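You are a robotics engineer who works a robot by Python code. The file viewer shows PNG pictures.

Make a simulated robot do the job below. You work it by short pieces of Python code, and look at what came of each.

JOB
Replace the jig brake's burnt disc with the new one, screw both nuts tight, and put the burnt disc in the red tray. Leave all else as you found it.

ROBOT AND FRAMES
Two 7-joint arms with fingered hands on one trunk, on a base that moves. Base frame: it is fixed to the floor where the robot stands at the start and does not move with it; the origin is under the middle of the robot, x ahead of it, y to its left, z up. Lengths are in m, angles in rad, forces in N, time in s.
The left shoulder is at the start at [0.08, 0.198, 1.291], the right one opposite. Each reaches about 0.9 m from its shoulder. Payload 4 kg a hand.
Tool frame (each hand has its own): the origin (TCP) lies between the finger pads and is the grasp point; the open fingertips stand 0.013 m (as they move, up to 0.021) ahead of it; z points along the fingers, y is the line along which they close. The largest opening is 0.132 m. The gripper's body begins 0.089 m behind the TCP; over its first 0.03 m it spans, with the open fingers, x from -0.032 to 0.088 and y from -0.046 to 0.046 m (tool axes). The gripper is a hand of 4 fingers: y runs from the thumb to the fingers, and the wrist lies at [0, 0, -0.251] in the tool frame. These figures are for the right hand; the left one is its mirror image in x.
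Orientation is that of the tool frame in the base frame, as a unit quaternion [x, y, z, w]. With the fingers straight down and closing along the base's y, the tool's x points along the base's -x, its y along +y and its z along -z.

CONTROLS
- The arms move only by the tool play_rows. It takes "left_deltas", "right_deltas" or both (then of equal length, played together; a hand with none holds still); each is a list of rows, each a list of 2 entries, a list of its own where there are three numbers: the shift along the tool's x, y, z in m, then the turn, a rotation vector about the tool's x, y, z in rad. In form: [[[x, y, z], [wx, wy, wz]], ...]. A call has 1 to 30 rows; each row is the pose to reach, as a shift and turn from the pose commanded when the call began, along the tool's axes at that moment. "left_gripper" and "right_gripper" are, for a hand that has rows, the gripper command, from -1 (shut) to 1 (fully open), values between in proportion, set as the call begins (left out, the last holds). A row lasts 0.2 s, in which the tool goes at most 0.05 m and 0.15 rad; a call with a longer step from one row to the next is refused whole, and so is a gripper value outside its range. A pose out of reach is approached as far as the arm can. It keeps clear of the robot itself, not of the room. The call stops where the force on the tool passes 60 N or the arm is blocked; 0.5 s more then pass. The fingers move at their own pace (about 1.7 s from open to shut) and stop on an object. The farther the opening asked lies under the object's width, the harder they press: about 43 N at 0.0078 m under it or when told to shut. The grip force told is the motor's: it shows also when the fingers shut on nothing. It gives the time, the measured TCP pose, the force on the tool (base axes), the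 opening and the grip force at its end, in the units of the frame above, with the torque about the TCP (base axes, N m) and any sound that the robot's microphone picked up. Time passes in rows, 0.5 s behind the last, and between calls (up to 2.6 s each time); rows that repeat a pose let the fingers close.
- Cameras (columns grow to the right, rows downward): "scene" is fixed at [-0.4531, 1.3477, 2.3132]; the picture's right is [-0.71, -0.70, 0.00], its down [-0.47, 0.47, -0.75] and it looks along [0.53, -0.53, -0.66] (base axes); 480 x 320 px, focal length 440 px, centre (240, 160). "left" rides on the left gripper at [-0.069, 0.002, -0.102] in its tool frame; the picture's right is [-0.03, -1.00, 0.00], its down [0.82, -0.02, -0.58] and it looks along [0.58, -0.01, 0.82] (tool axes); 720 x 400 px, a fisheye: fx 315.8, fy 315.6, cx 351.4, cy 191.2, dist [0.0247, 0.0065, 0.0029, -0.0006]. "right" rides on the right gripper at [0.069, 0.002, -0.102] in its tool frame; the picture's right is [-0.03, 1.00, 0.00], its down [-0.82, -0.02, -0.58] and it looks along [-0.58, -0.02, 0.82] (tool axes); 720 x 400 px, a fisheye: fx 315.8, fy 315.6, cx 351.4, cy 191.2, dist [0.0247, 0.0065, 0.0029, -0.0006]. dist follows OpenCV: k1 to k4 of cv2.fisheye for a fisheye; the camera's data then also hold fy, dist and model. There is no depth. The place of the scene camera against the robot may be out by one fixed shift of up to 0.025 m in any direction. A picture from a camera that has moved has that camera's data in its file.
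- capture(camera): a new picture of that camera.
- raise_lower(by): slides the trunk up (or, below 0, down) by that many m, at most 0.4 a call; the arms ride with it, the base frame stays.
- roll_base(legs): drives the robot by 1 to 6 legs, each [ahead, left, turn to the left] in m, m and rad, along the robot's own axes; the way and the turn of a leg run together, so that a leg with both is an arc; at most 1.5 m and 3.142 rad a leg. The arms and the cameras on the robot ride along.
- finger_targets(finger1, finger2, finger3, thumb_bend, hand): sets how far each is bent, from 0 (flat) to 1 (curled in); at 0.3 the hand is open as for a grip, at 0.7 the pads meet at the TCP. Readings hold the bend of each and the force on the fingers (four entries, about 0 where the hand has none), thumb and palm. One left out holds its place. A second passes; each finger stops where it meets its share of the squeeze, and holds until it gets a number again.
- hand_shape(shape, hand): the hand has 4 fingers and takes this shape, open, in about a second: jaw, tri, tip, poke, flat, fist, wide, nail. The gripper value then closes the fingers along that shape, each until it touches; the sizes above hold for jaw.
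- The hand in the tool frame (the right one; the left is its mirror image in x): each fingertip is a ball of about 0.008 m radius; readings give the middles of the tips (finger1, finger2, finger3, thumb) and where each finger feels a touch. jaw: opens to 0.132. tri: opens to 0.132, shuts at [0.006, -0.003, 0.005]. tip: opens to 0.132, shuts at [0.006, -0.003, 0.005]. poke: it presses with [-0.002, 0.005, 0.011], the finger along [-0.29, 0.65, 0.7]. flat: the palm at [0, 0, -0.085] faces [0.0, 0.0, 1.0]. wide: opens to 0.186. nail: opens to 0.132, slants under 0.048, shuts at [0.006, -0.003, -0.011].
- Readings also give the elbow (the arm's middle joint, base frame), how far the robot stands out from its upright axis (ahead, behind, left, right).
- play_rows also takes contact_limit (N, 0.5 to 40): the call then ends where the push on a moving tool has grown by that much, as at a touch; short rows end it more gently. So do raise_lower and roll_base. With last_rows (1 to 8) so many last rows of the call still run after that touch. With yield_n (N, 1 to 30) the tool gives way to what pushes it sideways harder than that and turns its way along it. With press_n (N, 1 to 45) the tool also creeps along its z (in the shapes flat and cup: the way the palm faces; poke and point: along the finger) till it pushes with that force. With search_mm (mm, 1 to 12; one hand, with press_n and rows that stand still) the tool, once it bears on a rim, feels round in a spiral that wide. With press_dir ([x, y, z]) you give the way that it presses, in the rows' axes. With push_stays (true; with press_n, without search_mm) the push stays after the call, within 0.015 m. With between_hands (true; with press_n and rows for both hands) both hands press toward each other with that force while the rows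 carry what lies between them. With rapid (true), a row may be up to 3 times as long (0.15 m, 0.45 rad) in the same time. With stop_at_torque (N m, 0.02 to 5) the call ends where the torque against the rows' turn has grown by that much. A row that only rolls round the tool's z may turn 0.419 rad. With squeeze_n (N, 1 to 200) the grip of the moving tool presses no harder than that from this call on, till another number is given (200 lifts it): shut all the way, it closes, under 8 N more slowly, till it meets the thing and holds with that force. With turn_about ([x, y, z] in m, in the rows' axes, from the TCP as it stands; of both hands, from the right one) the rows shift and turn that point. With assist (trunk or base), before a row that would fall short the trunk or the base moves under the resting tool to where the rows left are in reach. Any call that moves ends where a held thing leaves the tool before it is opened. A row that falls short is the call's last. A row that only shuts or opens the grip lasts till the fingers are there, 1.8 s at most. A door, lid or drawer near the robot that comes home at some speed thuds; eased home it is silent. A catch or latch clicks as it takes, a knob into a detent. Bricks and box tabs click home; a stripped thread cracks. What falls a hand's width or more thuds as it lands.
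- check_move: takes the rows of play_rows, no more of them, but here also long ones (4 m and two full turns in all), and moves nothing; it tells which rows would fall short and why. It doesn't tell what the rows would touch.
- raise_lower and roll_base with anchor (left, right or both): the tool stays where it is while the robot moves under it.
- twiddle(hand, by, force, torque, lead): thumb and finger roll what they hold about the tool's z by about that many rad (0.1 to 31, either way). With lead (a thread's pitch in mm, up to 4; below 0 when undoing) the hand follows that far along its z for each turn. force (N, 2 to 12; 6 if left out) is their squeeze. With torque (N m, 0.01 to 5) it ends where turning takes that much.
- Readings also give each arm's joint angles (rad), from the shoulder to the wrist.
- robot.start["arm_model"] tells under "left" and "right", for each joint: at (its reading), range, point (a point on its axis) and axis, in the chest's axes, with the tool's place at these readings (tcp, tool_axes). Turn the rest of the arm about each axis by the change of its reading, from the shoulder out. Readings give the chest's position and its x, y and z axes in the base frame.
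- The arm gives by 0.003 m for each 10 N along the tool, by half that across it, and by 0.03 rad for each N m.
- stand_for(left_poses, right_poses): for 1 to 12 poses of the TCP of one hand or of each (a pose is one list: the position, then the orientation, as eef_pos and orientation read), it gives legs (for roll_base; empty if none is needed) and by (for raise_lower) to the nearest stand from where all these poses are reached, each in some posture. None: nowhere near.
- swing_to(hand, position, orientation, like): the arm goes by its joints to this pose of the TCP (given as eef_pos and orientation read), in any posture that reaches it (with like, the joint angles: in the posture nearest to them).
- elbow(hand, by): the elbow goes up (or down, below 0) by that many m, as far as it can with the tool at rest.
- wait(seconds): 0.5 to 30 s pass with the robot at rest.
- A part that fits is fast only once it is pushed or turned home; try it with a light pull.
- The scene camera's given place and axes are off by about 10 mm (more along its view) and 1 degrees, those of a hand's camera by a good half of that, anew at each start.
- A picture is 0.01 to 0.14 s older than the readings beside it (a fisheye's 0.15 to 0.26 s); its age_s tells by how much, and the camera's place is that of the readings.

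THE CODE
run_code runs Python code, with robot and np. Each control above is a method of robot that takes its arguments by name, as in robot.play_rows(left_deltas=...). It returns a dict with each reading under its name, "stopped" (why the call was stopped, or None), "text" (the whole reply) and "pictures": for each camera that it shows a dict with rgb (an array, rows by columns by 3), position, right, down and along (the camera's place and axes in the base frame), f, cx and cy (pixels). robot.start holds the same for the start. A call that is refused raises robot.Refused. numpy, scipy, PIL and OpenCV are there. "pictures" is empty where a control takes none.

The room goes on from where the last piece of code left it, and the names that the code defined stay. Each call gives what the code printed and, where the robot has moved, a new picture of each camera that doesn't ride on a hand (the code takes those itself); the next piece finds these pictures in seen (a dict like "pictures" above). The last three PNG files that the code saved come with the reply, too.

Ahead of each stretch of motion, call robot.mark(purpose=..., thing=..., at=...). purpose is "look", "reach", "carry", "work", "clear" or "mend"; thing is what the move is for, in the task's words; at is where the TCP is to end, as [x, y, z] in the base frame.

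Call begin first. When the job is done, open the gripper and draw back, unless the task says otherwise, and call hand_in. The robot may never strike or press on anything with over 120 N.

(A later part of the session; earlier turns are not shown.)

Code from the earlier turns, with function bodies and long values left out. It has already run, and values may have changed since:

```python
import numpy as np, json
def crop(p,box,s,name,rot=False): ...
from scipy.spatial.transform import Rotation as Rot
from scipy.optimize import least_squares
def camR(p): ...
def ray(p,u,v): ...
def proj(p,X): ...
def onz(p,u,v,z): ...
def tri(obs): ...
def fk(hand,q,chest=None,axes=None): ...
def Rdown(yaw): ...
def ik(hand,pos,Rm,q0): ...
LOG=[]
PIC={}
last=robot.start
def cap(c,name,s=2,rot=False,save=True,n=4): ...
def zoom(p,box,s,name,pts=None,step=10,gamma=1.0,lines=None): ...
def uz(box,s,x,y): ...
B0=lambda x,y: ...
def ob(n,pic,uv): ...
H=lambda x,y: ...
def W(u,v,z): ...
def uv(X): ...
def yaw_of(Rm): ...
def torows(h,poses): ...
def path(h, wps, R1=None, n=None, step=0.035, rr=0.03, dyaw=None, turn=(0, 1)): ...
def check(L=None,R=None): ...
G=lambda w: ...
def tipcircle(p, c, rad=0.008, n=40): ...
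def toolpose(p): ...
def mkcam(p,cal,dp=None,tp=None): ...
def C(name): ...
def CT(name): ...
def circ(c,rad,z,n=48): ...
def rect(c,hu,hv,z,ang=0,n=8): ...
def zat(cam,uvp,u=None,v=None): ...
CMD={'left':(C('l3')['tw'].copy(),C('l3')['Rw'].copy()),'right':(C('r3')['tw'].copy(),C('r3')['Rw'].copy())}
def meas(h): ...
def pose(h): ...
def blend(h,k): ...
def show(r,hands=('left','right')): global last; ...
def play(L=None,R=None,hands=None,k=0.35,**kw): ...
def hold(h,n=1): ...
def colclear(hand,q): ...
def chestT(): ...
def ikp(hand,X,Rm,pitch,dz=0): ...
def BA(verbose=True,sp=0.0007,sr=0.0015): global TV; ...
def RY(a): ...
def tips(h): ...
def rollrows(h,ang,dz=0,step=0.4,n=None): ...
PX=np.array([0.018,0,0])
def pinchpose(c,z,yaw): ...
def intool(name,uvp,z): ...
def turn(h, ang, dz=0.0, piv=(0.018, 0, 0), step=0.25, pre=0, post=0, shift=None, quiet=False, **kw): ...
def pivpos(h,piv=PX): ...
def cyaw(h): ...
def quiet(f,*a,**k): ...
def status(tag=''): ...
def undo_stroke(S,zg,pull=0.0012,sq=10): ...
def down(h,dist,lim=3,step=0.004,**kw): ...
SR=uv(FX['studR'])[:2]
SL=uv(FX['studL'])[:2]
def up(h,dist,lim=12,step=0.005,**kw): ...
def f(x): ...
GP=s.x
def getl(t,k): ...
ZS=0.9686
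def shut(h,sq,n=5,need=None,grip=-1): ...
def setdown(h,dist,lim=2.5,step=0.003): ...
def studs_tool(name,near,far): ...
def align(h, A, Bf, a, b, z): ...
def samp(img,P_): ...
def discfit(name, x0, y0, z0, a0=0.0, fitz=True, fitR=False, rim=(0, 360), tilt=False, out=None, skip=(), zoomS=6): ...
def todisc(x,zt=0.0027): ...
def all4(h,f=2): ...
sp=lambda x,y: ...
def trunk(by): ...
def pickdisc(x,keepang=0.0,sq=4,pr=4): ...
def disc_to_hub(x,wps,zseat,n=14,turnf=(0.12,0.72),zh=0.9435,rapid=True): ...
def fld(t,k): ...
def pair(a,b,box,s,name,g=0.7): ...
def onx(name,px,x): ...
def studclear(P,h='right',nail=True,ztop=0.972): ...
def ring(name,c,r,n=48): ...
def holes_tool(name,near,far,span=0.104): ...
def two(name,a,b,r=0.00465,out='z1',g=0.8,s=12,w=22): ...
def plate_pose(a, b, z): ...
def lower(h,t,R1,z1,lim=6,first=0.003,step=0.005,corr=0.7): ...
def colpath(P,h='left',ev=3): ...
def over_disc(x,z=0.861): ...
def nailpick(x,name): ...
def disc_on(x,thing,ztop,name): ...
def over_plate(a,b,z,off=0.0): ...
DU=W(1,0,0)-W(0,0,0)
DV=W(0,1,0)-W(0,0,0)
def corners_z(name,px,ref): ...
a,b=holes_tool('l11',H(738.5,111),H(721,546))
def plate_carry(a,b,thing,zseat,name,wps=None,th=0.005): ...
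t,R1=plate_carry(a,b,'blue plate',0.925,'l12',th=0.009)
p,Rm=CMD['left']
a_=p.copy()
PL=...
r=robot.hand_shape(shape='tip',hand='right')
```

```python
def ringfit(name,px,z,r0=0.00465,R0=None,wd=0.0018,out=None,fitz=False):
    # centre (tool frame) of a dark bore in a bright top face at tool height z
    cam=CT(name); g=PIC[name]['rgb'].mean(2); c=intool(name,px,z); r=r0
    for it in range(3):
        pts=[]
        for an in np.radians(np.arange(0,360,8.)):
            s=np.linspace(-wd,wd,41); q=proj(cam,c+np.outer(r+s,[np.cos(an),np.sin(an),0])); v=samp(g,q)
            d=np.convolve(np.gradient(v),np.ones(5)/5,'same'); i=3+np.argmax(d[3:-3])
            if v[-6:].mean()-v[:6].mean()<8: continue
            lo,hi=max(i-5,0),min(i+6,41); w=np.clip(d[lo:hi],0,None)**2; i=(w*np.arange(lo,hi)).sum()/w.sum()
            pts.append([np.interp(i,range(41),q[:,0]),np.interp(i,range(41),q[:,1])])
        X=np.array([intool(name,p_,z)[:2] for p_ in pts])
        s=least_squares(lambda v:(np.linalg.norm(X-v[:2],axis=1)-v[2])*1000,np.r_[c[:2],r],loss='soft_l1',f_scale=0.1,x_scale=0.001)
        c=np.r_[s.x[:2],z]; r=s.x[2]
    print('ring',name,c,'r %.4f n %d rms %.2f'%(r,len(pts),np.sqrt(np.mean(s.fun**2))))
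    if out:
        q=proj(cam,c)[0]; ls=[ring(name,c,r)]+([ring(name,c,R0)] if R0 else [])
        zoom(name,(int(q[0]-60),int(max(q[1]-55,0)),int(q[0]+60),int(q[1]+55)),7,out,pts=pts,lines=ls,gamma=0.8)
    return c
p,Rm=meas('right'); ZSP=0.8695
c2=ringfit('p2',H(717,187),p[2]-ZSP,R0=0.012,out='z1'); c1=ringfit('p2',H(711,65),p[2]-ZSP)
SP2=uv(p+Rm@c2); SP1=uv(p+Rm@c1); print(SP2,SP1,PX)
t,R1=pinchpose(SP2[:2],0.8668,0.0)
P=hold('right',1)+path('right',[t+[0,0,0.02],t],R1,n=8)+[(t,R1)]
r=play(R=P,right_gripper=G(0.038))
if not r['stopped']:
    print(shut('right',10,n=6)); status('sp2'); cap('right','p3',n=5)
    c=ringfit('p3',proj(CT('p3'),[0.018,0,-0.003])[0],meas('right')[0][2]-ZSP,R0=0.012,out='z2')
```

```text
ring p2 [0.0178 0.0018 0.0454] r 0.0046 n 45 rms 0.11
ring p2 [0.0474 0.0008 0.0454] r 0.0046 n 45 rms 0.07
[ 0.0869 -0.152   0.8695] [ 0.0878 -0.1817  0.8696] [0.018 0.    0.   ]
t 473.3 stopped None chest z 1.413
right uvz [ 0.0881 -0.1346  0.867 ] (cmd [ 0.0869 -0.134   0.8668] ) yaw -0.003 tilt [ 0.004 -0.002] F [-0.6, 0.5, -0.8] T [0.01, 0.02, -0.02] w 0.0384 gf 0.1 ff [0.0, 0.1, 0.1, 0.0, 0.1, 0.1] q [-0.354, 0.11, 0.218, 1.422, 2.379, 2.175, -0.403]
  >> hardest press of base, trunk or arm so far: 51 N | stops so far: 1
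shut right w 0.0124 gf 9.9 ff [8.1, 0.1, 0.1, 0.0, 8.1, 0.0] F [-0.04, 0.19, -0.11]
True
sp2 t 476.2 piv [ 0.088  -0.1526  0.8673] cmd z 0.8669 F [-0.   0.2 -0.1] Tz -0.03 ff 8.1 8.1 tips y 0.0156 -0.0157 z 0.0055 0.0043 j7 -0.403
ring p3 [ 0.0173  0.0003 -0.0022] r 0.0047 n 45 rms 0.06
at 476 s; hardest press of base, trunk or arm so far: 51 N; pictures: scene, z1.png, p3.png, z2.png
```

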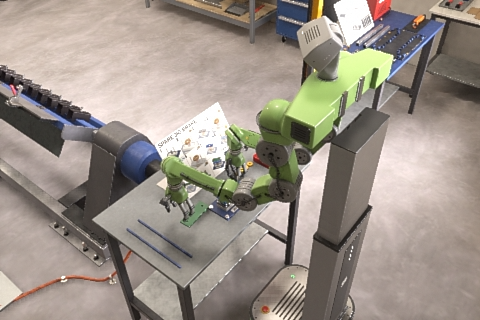

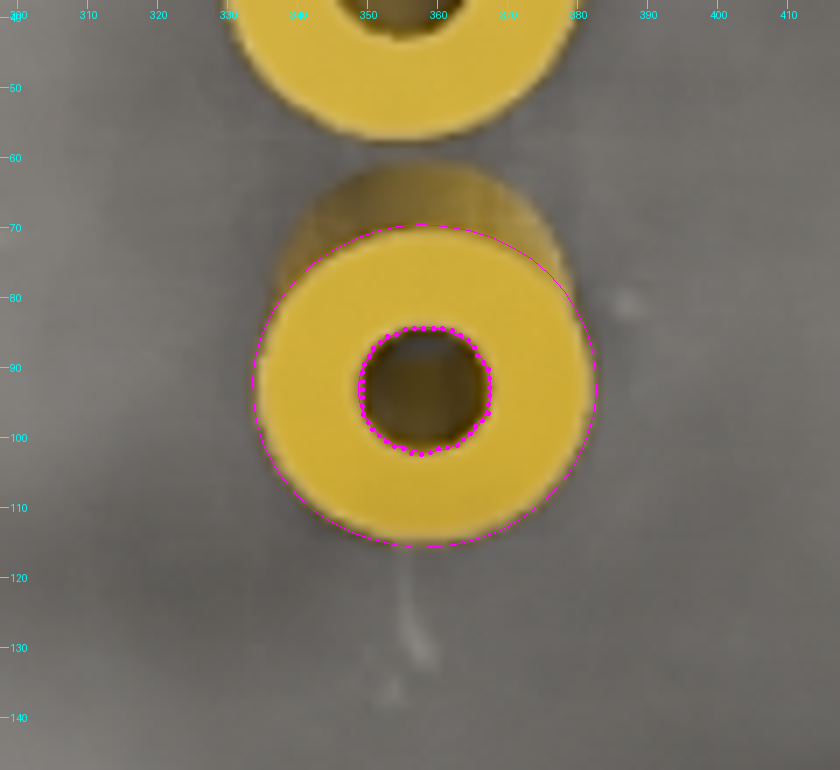

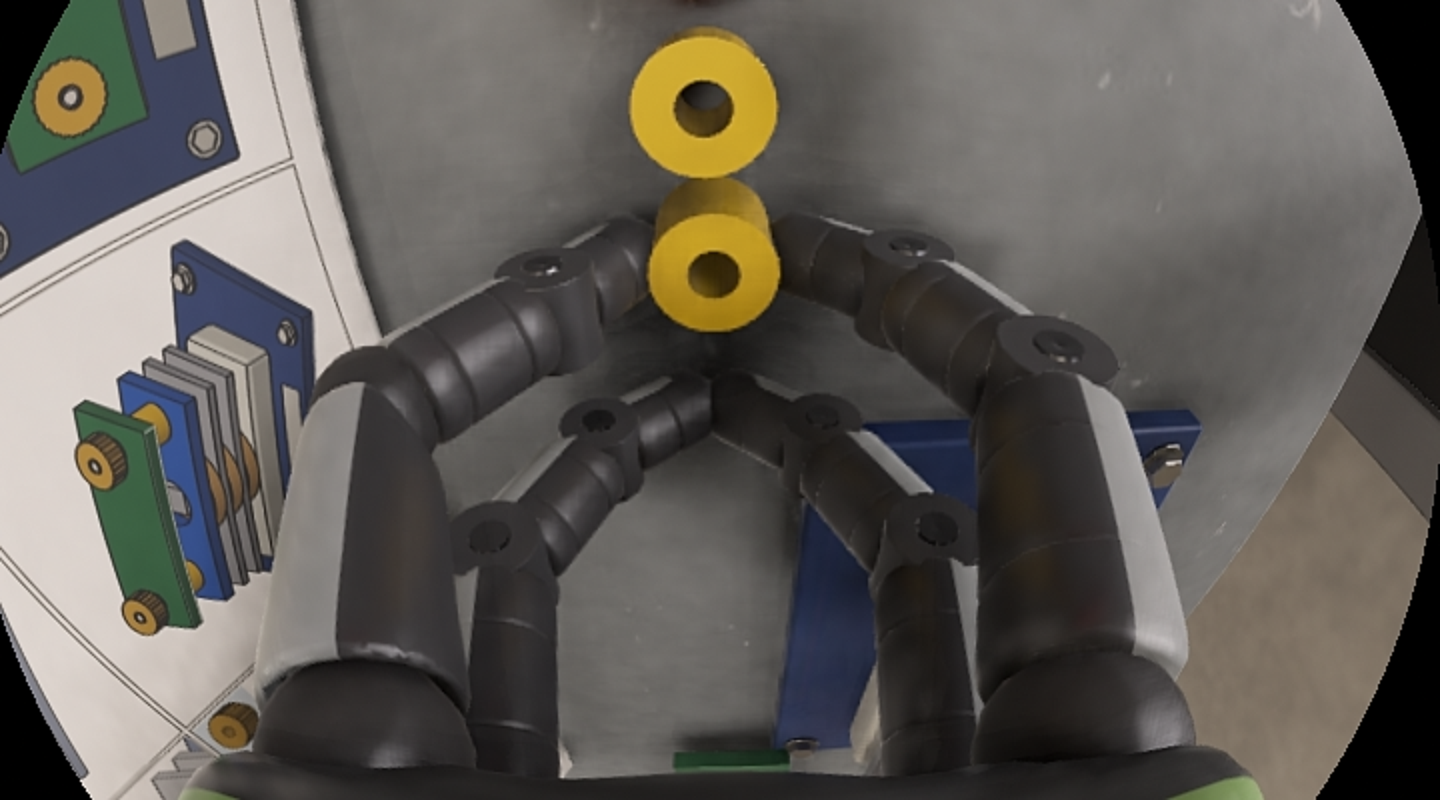

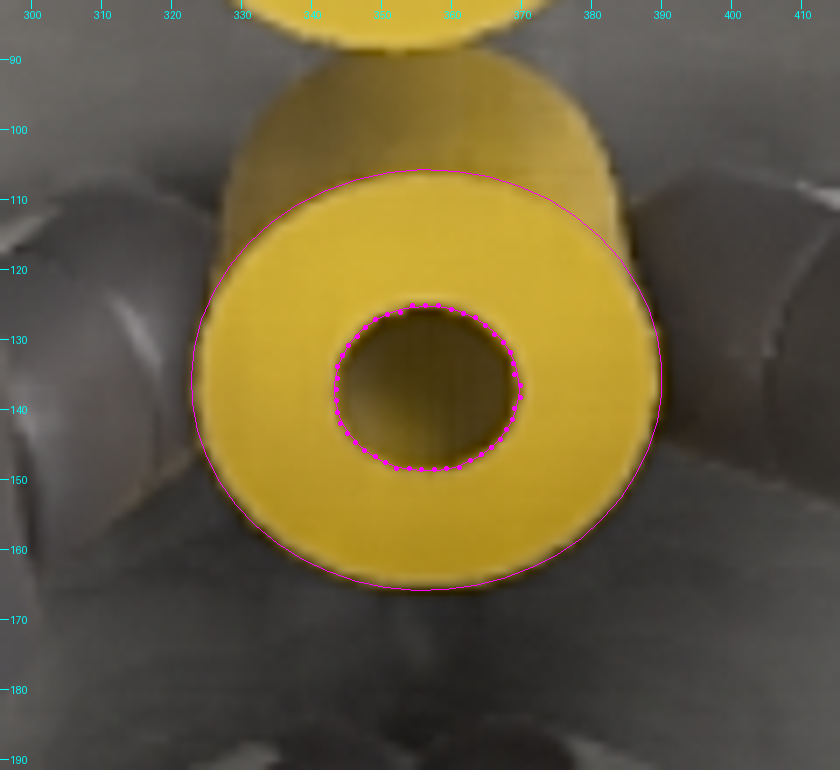

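```python
def pinch_carry(c,S,zbot,thing,zseat,yaw=0.0,name='pc',dyaw=None,gap=0.004):
    R1=RY(yaw); t=W(S[0],S[1],0.9716+zbot+gap)-R1@np.r_[c[:2],0]
    robot.mark(purpose='carry',thing=thing,at=np.r_[t[:2],zseat].tolist())
    p,Rm=CMD['right']; zt=t[2]+0.008; a_=p.copy(); a_[2]=zt-0.01; b_=t.copy(); b_[2]=zt
    m=0.45*a_+0.55*b_; m[2]=zt
    P=path('right',[a_,m,b_,t],R1,step=0.028,rr=[0.07,0.03,0.006],turn=(0.2,0.85),dyaw=dyaw)
    for p_,R_ in P:
        q=uv(p_+R_@np.r_[c[:2],zbot])
        for S_ in (SR,SL): assert np.hypot(q[0]-S_[0],q[1]-S_[1])>0.05 or q[2]>0.974,(q,)
    r=quiet(play,R=P+[P[-1]]); status(thing)
    cap('right',name,n=6); return t,R1
t,R1=pinch_carry(c,SL,0.018,'spacer',0.9425,name='p4')
c=ringfit('p4',proj(CT('p4'),c)[0],c[2],R0=0.0117,out='z1')
p,Rm=meas('right'); print('bore at',uv(p+Rm@c),'stud',SL,'stud px',proj(C('p4'),W(*SL,ZS)))
```

```text
spacer t 479.8 piv [0.0024 0.0499 0.9929] cmd z 0.9933 F [-0.1  0.  -0.1] Tz -0.01 ff 8.0 8.1 tips y 0.0156 -0.0157 z 0.0055 0.0043 j7 -0.367
ring p4 [ 0.0173  0.0003 -0.0022] r 0.0047 n 45 rms 0.06
bore at [0.0021 0.0506 0.9951] stud [0.0025 0.0503] stud px [[355.018  109.4022]]
at 480 s; hardest press of base, trunk or arm so far: 51 N; pictures: scene, p4.png, z1.png
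```

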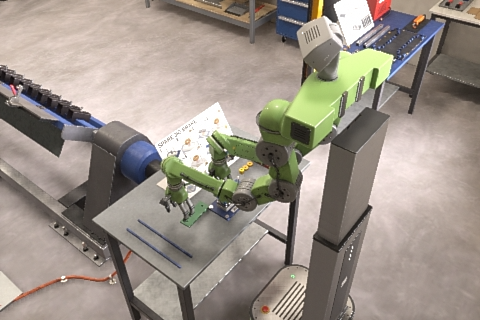

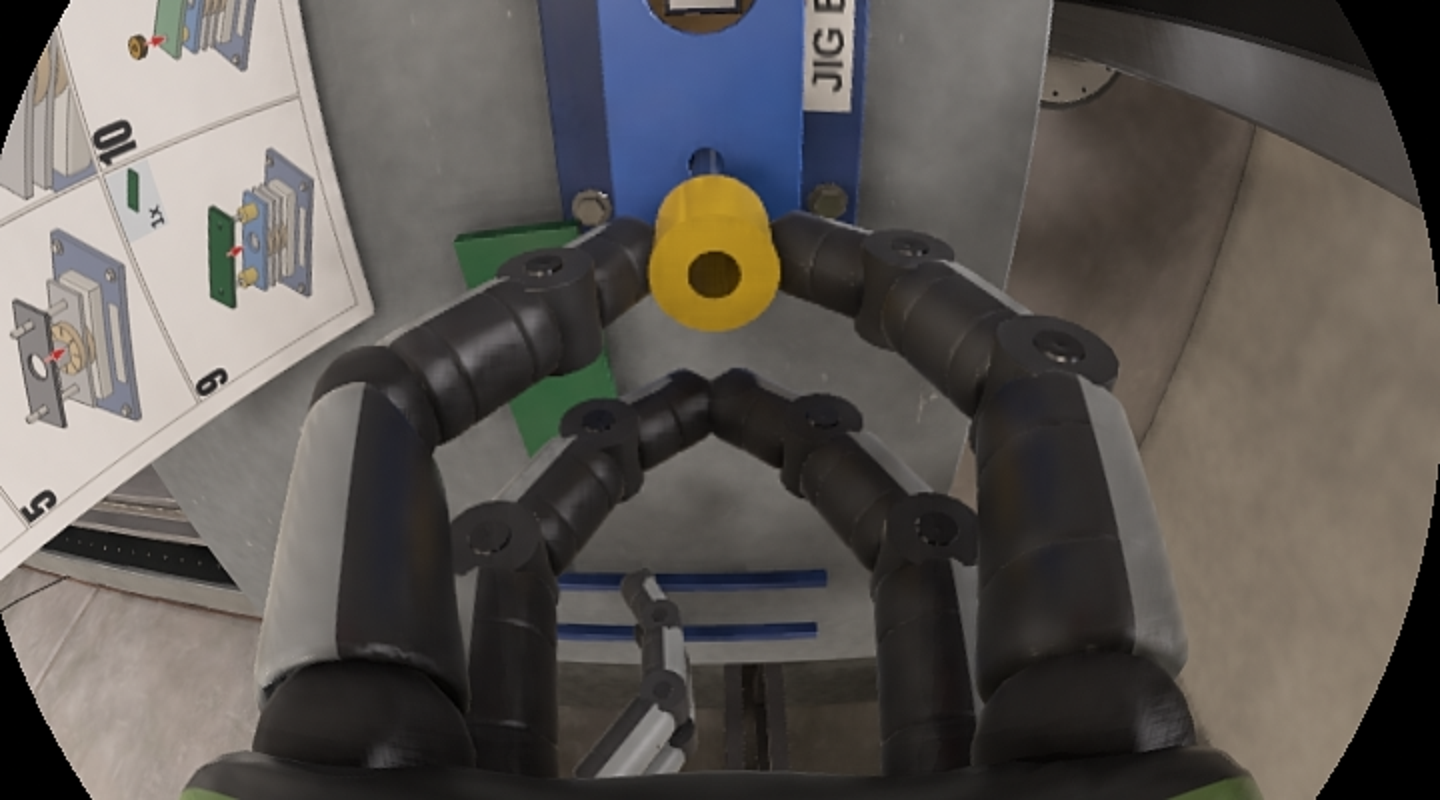

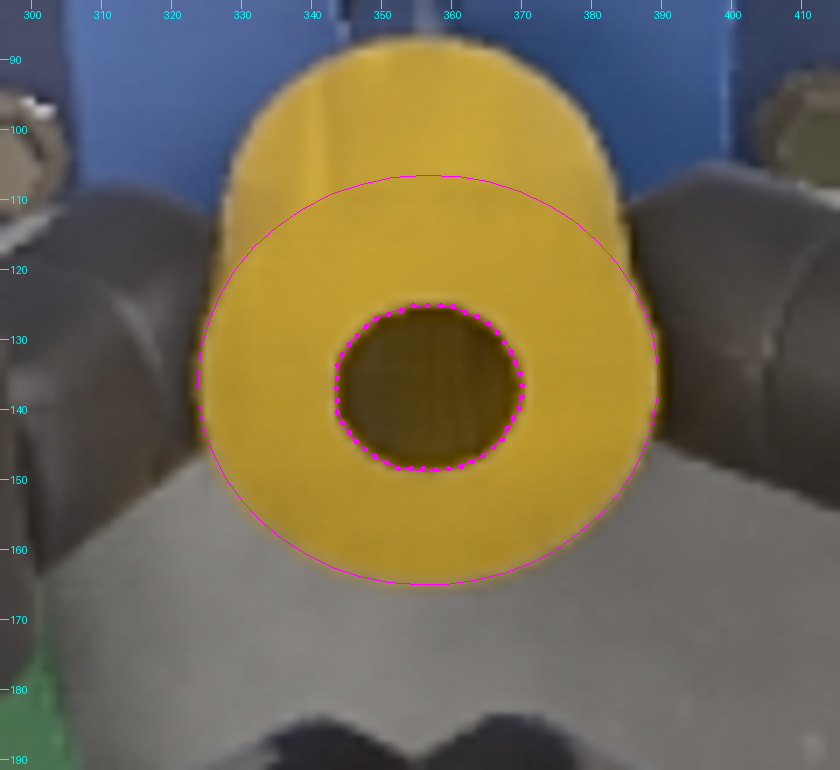

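```python
print(uv(onz(C('p4'),*H(707,164),0.9247)))
r=lower('right',t,R1,0.9412,lim=4,first=0.002,step=0.004); status()
cap('right','p5')
```

```text
[0.0034 0.0506 0.9247]
lower right [0.003  0.0674 0.9416] through F [-0.8, 1.8, 0.5] T [0.0, -0.01, -0.02] ff [8.6, 0.1, 0.1, 0.0, 8.5, 0.0]
 t 482.9 piv [0.0029 0.0494 0.9416] cmd z 0.9413 F [-0.6  1.9  0.5] Tz -0.01 ff 8.6 8.5 tips y 0.0156 -0.0157 z 0.0055 0.0043 j7 -0.117
at 483 s; hardest press of base, trunk or arm so far: 51 N; pictures: scene, p5.png
```

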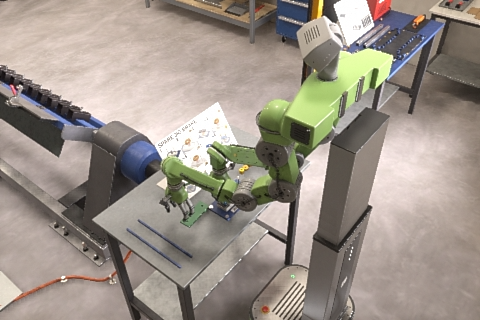

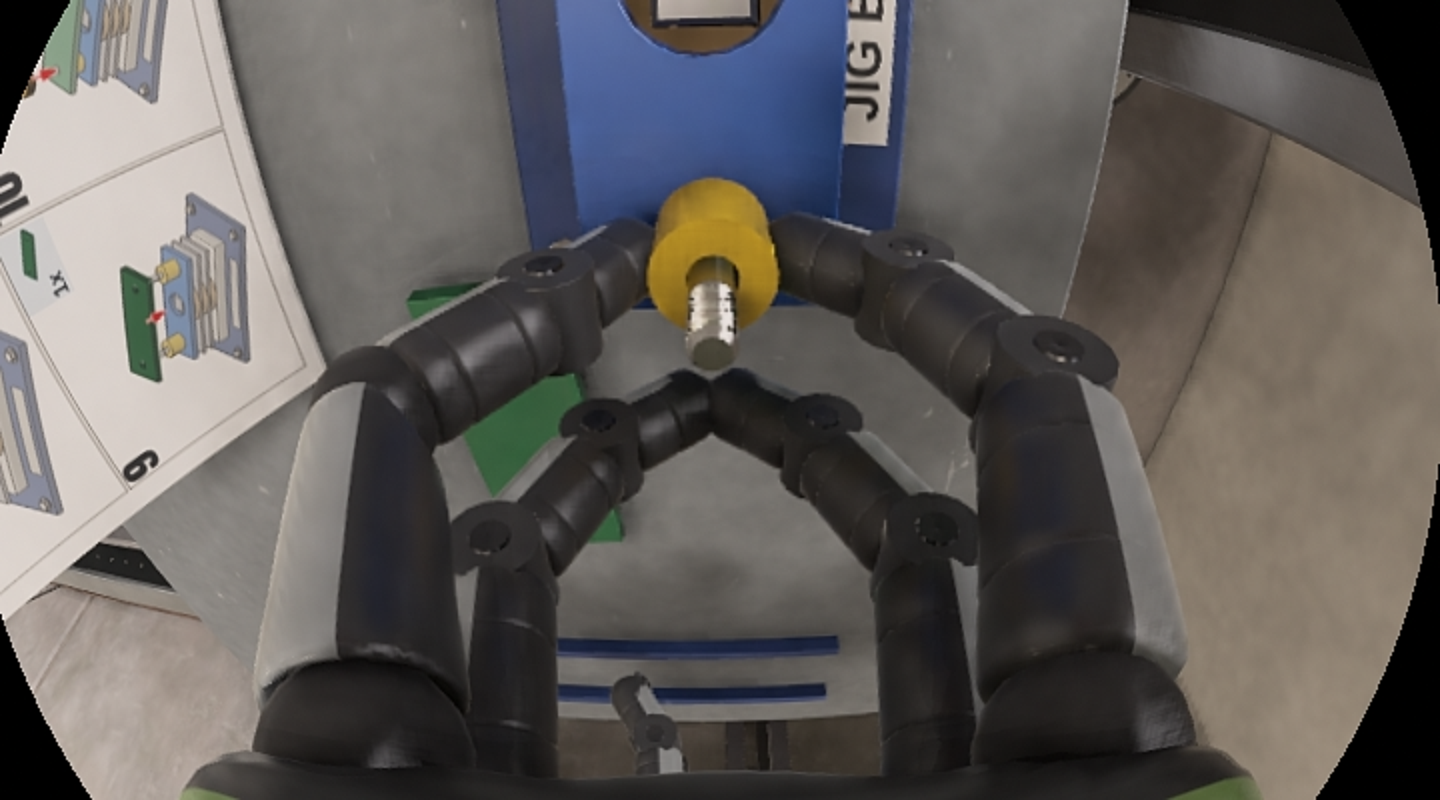

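```python
def fetch(cxy,z,thing,w=0.038,yaw=0.0,zhov=0.888,zup=0.993,dyaw=None,hold_n=2):
    t,R1=pinchpose(cxy,z,yaw); robot.mark(purpose='reach',thing=thing,at=t.tolist())
    p,Rm=CMD['right']; a_=p.copy(); a_[2]=zup; b_=t.copy(); b_[2]=zup-0.01; h_=t.copy(); h_[2]=zhov
    P=hold('right',hold_n)+path('right',[a_,b_,h_],R1,step=0.034,rr=[0.012,0.08],turn=(0.2,0.85),dyaw=dyaw)
    print('rows',len(P),studclear(P,nail=False)[hold_n+2:].min())
    return quiet(play,R=P+[P[-1]],right_gripper=G(w))
def grab(ztop,z,name,r0=0.00465,R0=0.0117,sq=10,n=6):
    cap('right',name,n=5,save=False); p,Rm=meas('right'); pc,Rc=CMD['right']
    c=ringfit(name,proj(CT(name),[0.018,0,p[2]-ztop])[0],p[2]-ztop,r0=r0,wd=0.0025)
    assert np.hypot(c[0]-0.018,c[1])<0.004
    t=p+Rm@(np.r_[c[:2],0]-PX)+(pc-p)*0.5; t[2]=z
    r=quiet(play,R=path('right',[t],Rc,n=4)+[(t,Rc)])
    ok=shut('right',sq,n=n); status(name); cap('right',name+'b',n=5,save=False); zt=meas('right')[0][2]-ztop
    return ringfit(name+'b',proj(CT(name+'b'),[0.018,0,zt])[0],zt,r0=r0,R0=R0,out='z2')
r=fetch(SP1[:2],0.8668,'spacer')
c=grab(ZSP,0.8668,'p6',n=7)
if min(last['right_finger forces'][i] for i in (0,4))>5 and abs(c[0]-0.018)<0.002:
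    t,R1=pinch_carry(c,SR,0.0203+c[2],'spacer',0.9425,name='p7')
    c=ringfit('p7',proj(CT('p7'),c)[0],c[2]); p,Rm=meas('right'); print('bore at',uv(p+Rm@c),'stud',SR)
```

```text
rows 16 0.003
ring p6 [ 0.0179 -0.0006  0.0174] r 0.0047 n 45 rms 0.06
shut right w 0.0127 gf 9.7 ff [7.9, 0.0, 0.1, 0.0, 8.4, 0.1] F [0.13, 0.01, 0.19]
p6 t 491.2 piv [ 0.0873 -0.1822  0.8675] cmd z 0.8670 F [ 0.1 -0.   0.2] Tz 0.02 ff 7.9 8.4 tips y 0.0168 -0.0161 z 0.0033 0.0051 j7 -0.483
ring p6b [ 0.0166  0.0003 -0.0019] r 0.0048 n 45 rms 0.06
spacer t 494.7 piv [ 0.0031 -0.0547  0.9941] cmd z 0.9941 F [-0.3 -0.2 -0.8] Tz 0.01 ff 7.8 8.1 tips y 0.0168 -0.0161 z 0.0033 0.0051 j7 -0.623
ring p7 [ 0.0167  0.0004 -0.0019] r 0.0048 n 45 rms 0.06
bore at [ 0.0027 -0.0534  0.996 ] stud [ 0.0028 -0.0538]
at 495 s; hardest press of base, trunk or arm so far: 51 N; pictures: scene, z2.png, p7.png
```

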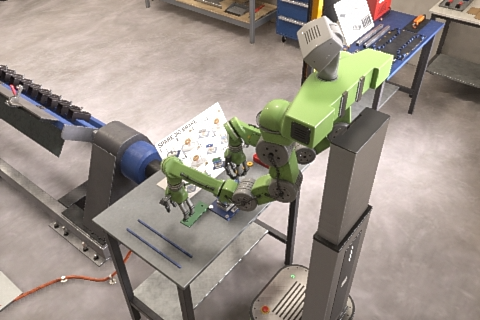

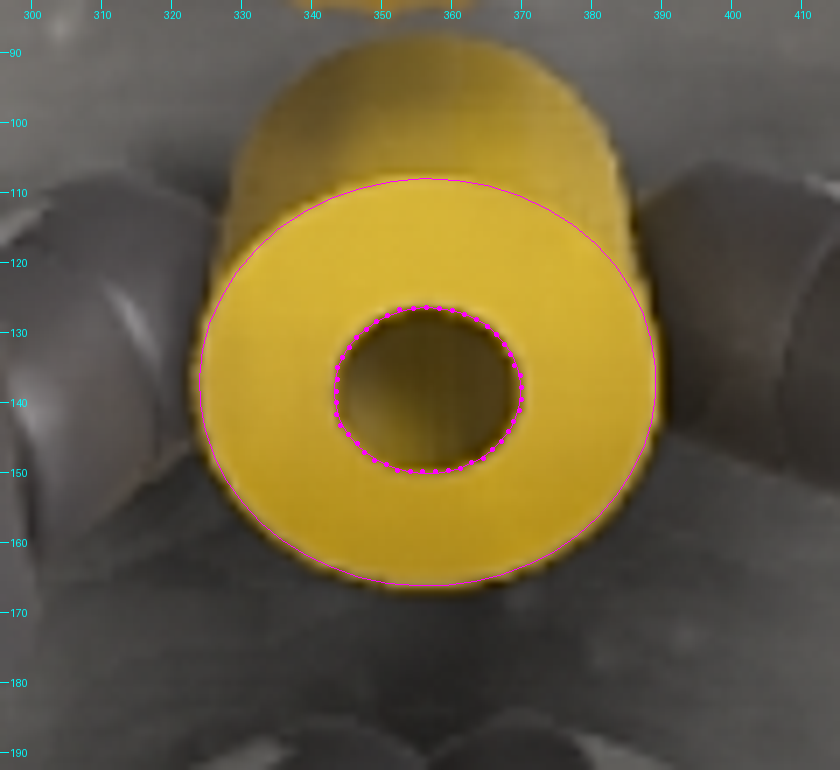

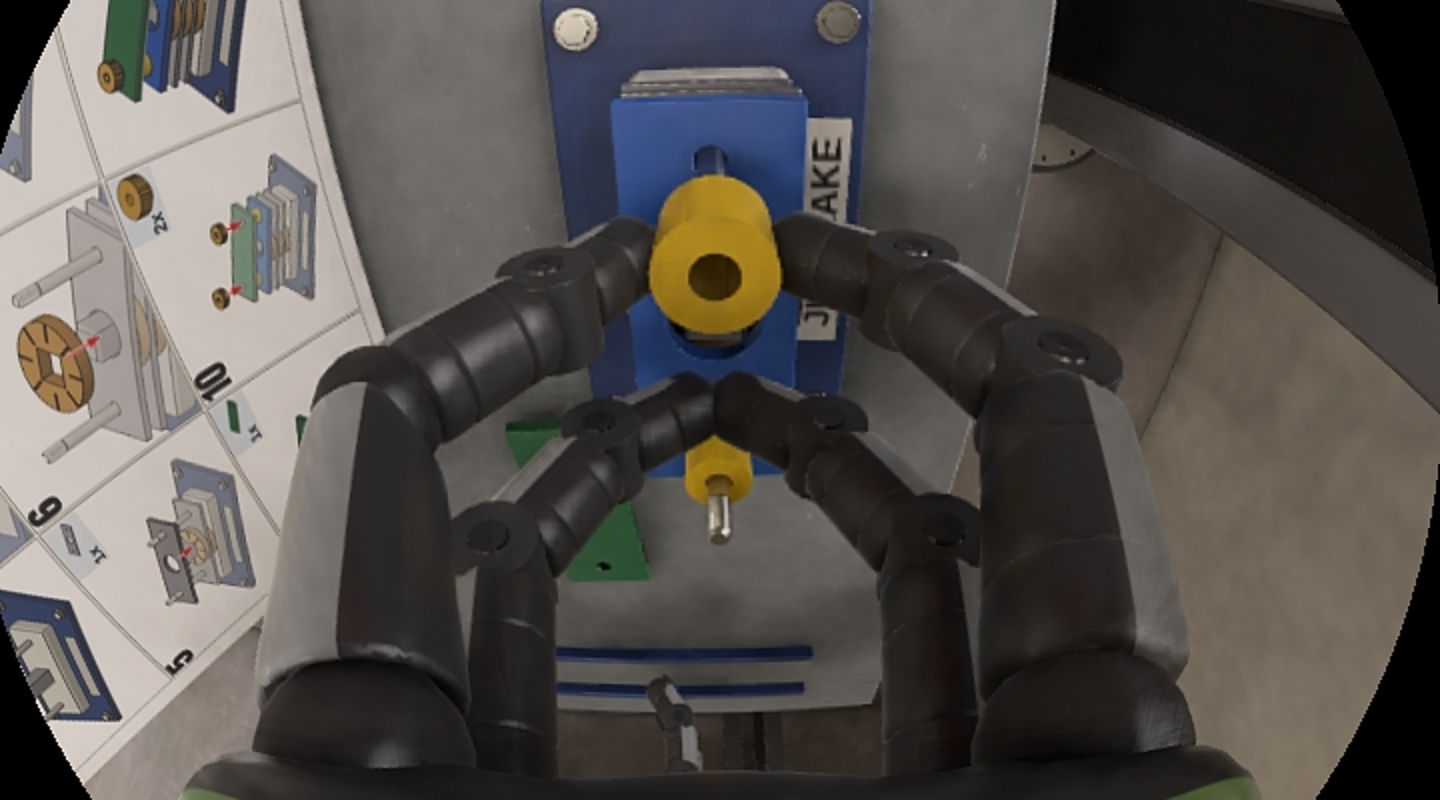

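```python
r=lower('right',t,R1,0.9422,lim=4,first=0.002,step=0.004); status()
cap('right','p8')
print(GP)
```

```text
t 496.9 stopped stopped in row 9 (right hand): the force on the tool changed by as much as was asked; the commanded pose now lies on the row's line, as far along as the tool got chest z 1.4177
right uvz [ 0.0038 -0.0359  0.9701] (cmd [ 0.0031 -0.0372  0.9422] ) yaw 0.007 tilt [0.    0.003] F [0.1, 2.1, 0.3] T [-0.01, 0.01, 0.02] w 0.0123 gf 10.2 ff [7.4, 0.0, 0.1, 0.0, 7.7, 0.0] q [-0.665, -0.124, 0.665, 1.47, 2.011, 2.681, -0.471]
  >> hardest press of base, trunk or arm so far: 51 N | stops so far: 1 | stopped in row 9 (right hand): the force on the tool changed by as much as was asked; the commanded pose now lies on the row's line, as far along as the tool got

lower right [ 0.0038 -0.0359  0.9701] stopped F [0.1, 2.1, 0.3] T [-0.01, 0.01, 0.02] ff [7.4, 0.0, 0.1, 0.0, 7.7, 0.0]
 t 496.9 piv [ 0.004  -0.0539  0.97  ] cmd z 0.9701 F [0.3 2.1 0.3] Tz 0.01 ff 7.4 7.7 tips y 0.0166 -0.0161 z 0.0051 0.0051 j7 -0.471
[ 0.0773  0.162   0.8614 -0.0808  0.0113  0.0566]
at 497 s; hardest press of base, trunk or arm so far: 51 N; pictures: scene, p8.png
```

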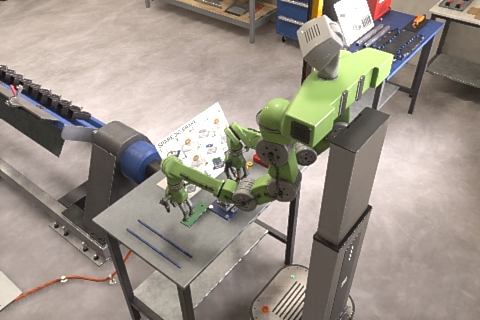

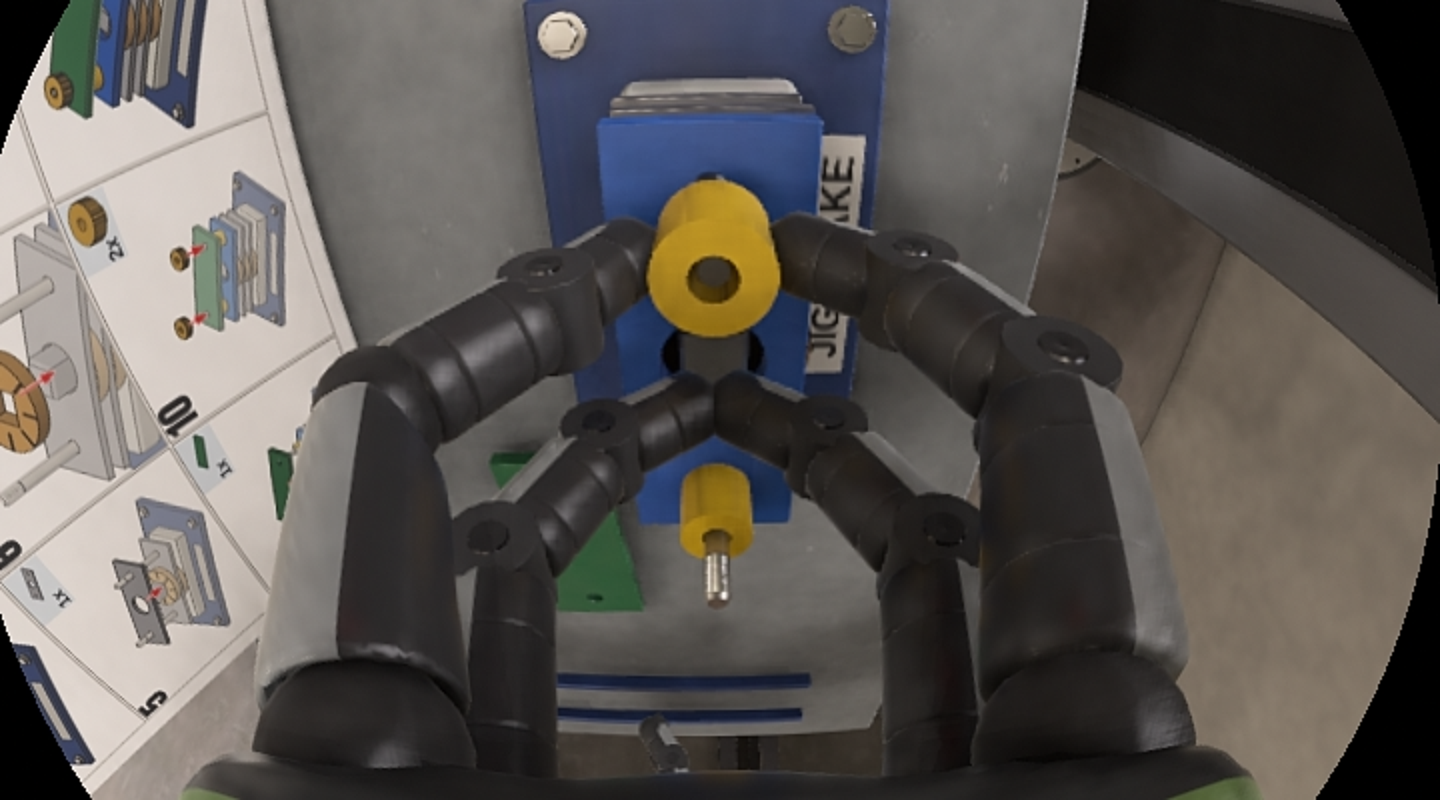

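```python
p,Rm=CMD['right']
r=quiet(play,R=[(np.r_[(p+0.0009*DV-0.0006*DU)[:2],z],Rm) for z in np.r_[np.arange(0.967,0.943,-0.004),0.9422]],contact_limit=6); status()
cap('right','p9')
```

```text
t 498.9 piv [ 0.0032 -0.0549  0.9426] cmd z 0.9424 F [0.7 3.2 0.6] Tz 0.02 ff 8.1 8.6 tips y 0.0162 -0.0165 z 0.0054 0.005 j7 -0.356
at 499 s; hardest press of base, trunk or arm so far: 51 N; pictures: scene, p9.png
```

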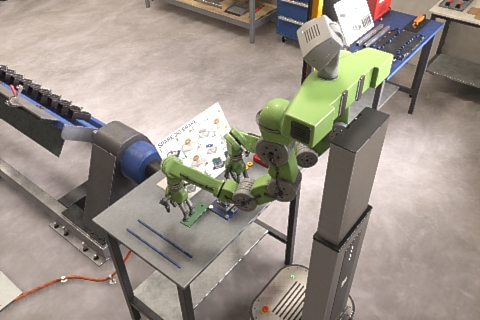

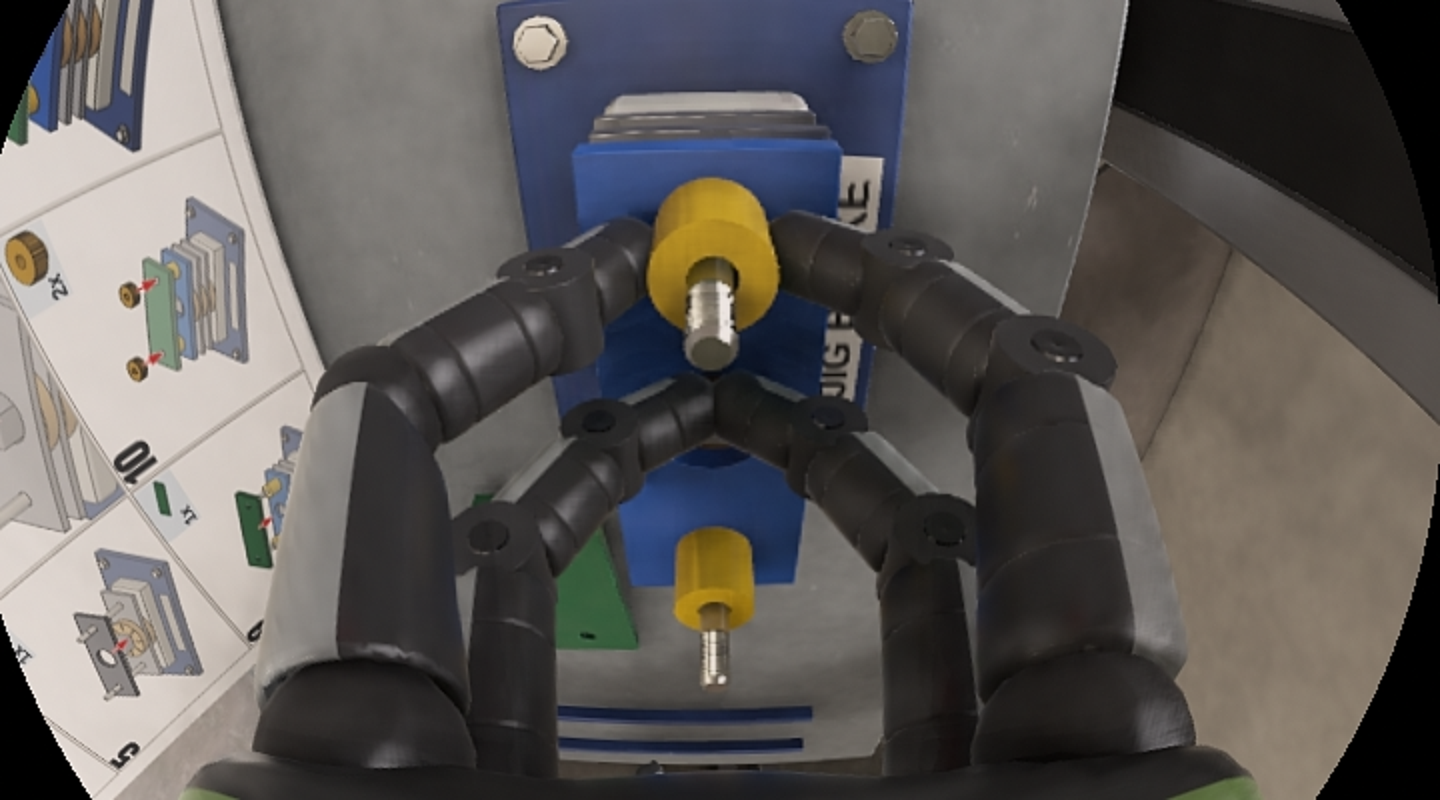

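```python
for k,p_ in PIC.items():
    if p_['cam']=='left' and abs(uv(p_['tcp'])[1])<0.01 and 0.95<p_['tcp'][2]<0.993: print(k,uv(p_['tcp']),p_['tips'].tolist())
for t_ in LOG:
    if 180<float(fld(t_,'time'))<197: print(fld(t_,'time'),uv(np.array(eval(fld(t_,'left_eef_pos')))),fld(t_,'left_grip_width'),fld(t_,'left_grasp_force'),fld(t_,'left_finger forces'),fld(t_,'left_force'),fld(t_,'left_touch'))
zoom('l14',(295,115,405,290),6,'z1',gamma=0.8)
```

```text
l3 [ 0.0036 -0.0017  0.9861] [[-0.0174, 0.0321, 0.0048], [0.0186, 0.0324, 0.0049], [0.0183, -0.0319, 0.005], [-0.0178, -0.032, 0.0056]]
l28 [ 0.0011 -0.0034  0.9556] [[-0.0177, 0.0318, 0.0047], [0.0186, 0.0312, 0.0046], [0.0181, -0.0322, 0.0053], [-0.0175, -0.0323, 0.005]]
l29 [ 0.0032 -0.0026  0.9918] [[-0.0177, 0.0318, 0.0047], [0.0186, 0.0312, 0.0046], [0.0181, -0.0322, 0.0053], [-0.0175, -0.0323, 0.005]]
l38 [ 0.0035 -0.0027  0.9603] [[-0.0173, 0.043, 0.0058], [0.0174, 0.0432, 0.0063], [0.0181, -0.0439, 0.0047], [-0.0184, -0.0437, 0.0056]]
l7 [ 0.0024 -0.0007  0.9832] [[-0.0183, 0.032, 0.0048], [0.0183, 0.0319, 0.0057], [0.0179, -0.0324, 0.0054], [-0.0183, -0.0321, 0.0057]]
l12 [ 0.0031 -0.0029  0.9854] [[-0.0183, 0.0321, 0.0051], [0.0186, 0.0313, 0.0045], [0.0172, -0.0319, 0.0051], [-0.019, -0.0315, 0.0047]]
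182.1 [ 0.0021 -0.0024  1.0002] 0.0788 0.1 [0.0, 0.1, 0.0, 0.0, 0.0, 0.0] [1.0, -0.4, 0.6] None
183.6 [ 0.0022 -0.0024  0.9999] 0.0788 0.0 [0.0, 0.0, 0.1, 0.0, 0.1, 0.1] [-0.1, 0.5, 0.3] None
186.4 [ 0.0012 -0.0034  0.9559] 0.0692 0.1 [0.0, 0.1, 0.0, 0.0, 0.1, 0.0] [0.6, -1.2, 1.1] None
188.1 [ 0.0011 -0.0034  0.9556] 0.0492 13.8 [12.1, 12.1, 11.5, 0.0, 13.0, 0.1] [-0.1, -0.3, 0.0] [[-0.0183, 0.0266, 0.0046], [0.0177, 0.0266, 0.0053], [0.0178, -0.0263, 0.0049], [-0.0173, -0.0267, 0.004]]
190.1 [ 0.0032 -0.0026  0.9918] 0.0489 13.3 [12.3, 12.2, 11.5, 0.0, 12.7, 0.1] [0.3, 0.4, -1.8] [[-0.0182, 0.0271, 0.0052], [0.0184, 0.0272, 0.005], [0.0178, -0.0275, 0.0048], [-0.0193, -0.0274, 0.0051]]
192.6 [0.081  0.1719 0.9863] 0.0143 0.0 [0.0, 0.1, 0.0, 0.0, 0.0, 0.0] [0.0, -0.3, 0.6] None
196.2 [0.0749 0.2488 1.0249] 0.0721 0.1 [0.1, 0.0, 0.0, 0.0, 0.1, 0.0] [-0.7, -1.1, -0.5] None
at 499 s; hardest press of base, trunk or arm so far: 51 N; pictures: z1.png
```

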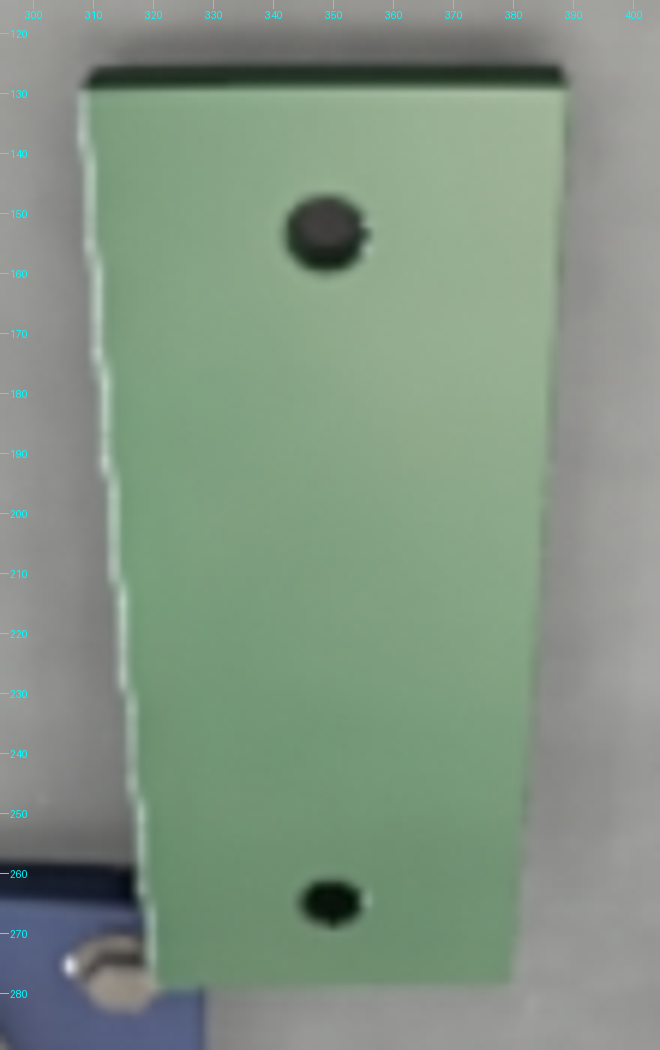

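```python
pair(['l28','l29'],None,(260,0,480,310),3,'z1',g=0.8)
def gpts(g):
    Rg=Rot.from_rotvec(g[3:]).as_matrix()
    L=np.array([[-0.0265,0.07,0],[0.0265,0.07,0],[-0.0265,-0.07,0],[0.0265,-0.07,0],[0,0.052,0],[0,-0.052,0]])
    return np.array([W(*(g[:3]+Rg@l)) for l in L])
obs={'l14':{0:(307.8,129.5),1:(389.3,129.2),2:(319.7,279.4),3:(379.7,278.4),4:(348.6,153.4),5:(349.8,264.8)}}
for nm in ('l14','p2','n8','d8b','l5'):
    print(nm,(proj(C(nm),gpts(GP))*2).round(0).tolist())
```

```text
l14 [[620.0, 255.0], [779.0, 254.0], [642.0, 556.0], [760.0, 554.0], [700.0, 303.0], [701.0, 527.0]]
p2 [[781.0, 750.0], [704.0, 752.0], [786.0, 674.0], [681.0, 678.0], [741.0, 744.0], [735.0, 689.0]]
n8 [[51.0, 498.0], [-31.0, 378.0], [314.0, 542.0], [208.0, 362.0], [30.0, 443.0], [213.0, 458.0]]
d8b [[629.0, 678.0], [531.0, 675.0], [561.0, 518.0], [424.0, 518.0], [571.0, 663.0], [505.0, 547.0]]
l5 [[675.0, 606.0], [809.0, 599.0], [694.0, 761.0], [790.0, 756.0], [742.0, 631.0], [742.0, 745.0]]
at 499 s; hardest press of base, trunk or arm so far: 51 N; pictures: z1.png
```

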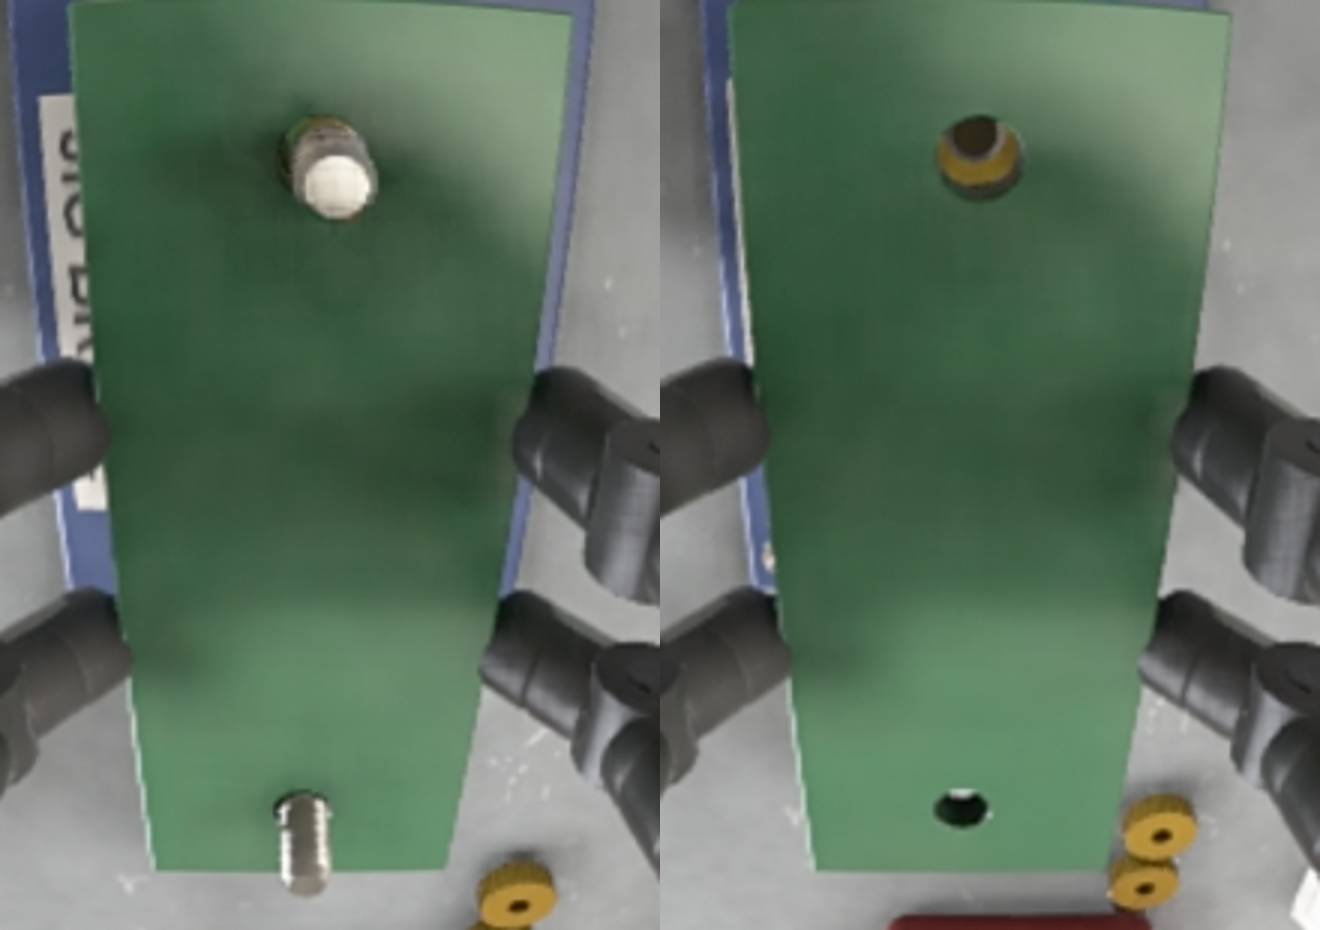

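```python
def gfit(obs,g0):
    def f(g):
        res=[]
        for nm,o in obs.items():
            P_=proj(C(nm),gpts(g))
            for i,q in o.items(): res+=list(P_[i]-q)
        return np.array(res)
    s=least_squares(f,g0,x_scale=[0.001]*3+[0.01]*3,loss='soft_l1',f_scale=0.7); print('green',s.x,'rms px %.2f'%np.sqrt(np.mean(s.fun**2))); return s.x
g=gfit(obs,GP)
obs['p2']={0:H(780,751),1:H(703,753),2:H(786,675),3:H(681,679),4:H(741,745),5:H(735,690)}
g=gfit(obs,GP)
def gpose(g,s,depth):
    Ruv=np.c_[DU,DV,[0,0,1]]; Rg=Ruv@Rot.from_rotvec(g[3:]).as_matrix(); R1=Rg@Ruv.T@RY(0.0)
    return W(*g[:3])+Rg@np.array([0,-s,depth]),R1
tg,Rg_=gpose(g,0.02,0.035); print(uv(tg))
tn,Rn=pinchpose((0.0885,-0.2135),0.888,0.0)
robot.mark(purpose='reach',thing='green plate',at=gpose(g,0.02,0.002)[0].tolist())
p,Rm=CMD['right']; a_=p.copy(); a_[2]=0.993; b_=tn.copy(); b_[2]=0.98
PR=hold('right',2)+path('right',[a_,b_,tn],Rn,step=0.032,rr=[0.012,0.07])
PL=hold('left',len(PR)-10)+path('left',[tg+[0,0,0.025],tg],Rg_,n=9)
print(len(PR),colpath(PL[-9:],ev=2))
r=play(L=PL+[PL[-1]],R=PR+[PR[-1]],right_gripper=G(0.042))
cap('left','l15',n=6); cap('right','q1',n=5)
print((proj(C('l15'),gpts(g))*2).round(0).tolist())
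```

```text
green [ 0.0766  0.1626  0.8648 -0.059   0.0139  0.0573] rms px 0.28
green [ 0.0772  0.1607  0.8619 -0.0815  0.0131  0.0579] rms px 0.64
[0.0787 0.1437 0.8984]
14 [0.078, 0.075, 0.074, 0.084, 0.104]
t 503.3 stopped None chest z 1.4172
left uvz [0.0783 0.143  0.8977] (cmd [0.0787 0.1437 0.8984] ) yaw 0.058 tilt [-0.012 -0.081] F [0.5, -1.2, -1.3] T [0.0, -0.01, -0.01] w 0.0712 gf 0.1 ff [0.0, 0.0, 0.0, 0.0, 0.0, 0.0] q [0.117, -0.23, 0.775, 1.213, 2.433, 2.22, -0.834]
right uvz [ 0.0872 -0.1987  0.8888] (cmd [ 0.0885 -0.1955  0.888 ] ) yaw -0.002 tilt [-0.004 -0.005] F [1.3, 0.8, 0.0] T [0.04, 0.01, -0.01] w 0.0426 gf 0.0 ff [0.0, 0.0, 0.0, 0.1, 0.0, 0.0] q [-0.206, -0.044, 0.452, 1.381, 2.33, 2.246, -0.597]
  >> hardest press of base, trunk or arm so far: 51 N | stops so far: 1
[[602.0, -100.0], [867.0, -92.0], [628.0, 448.0], [810.0, 449.0], [734.0, -16.0], [721.0, 399.0]]
at 503 s; hardest press of base, trunk or arm so far: 51 N; pictures: scene, l15.png, q1.png
```

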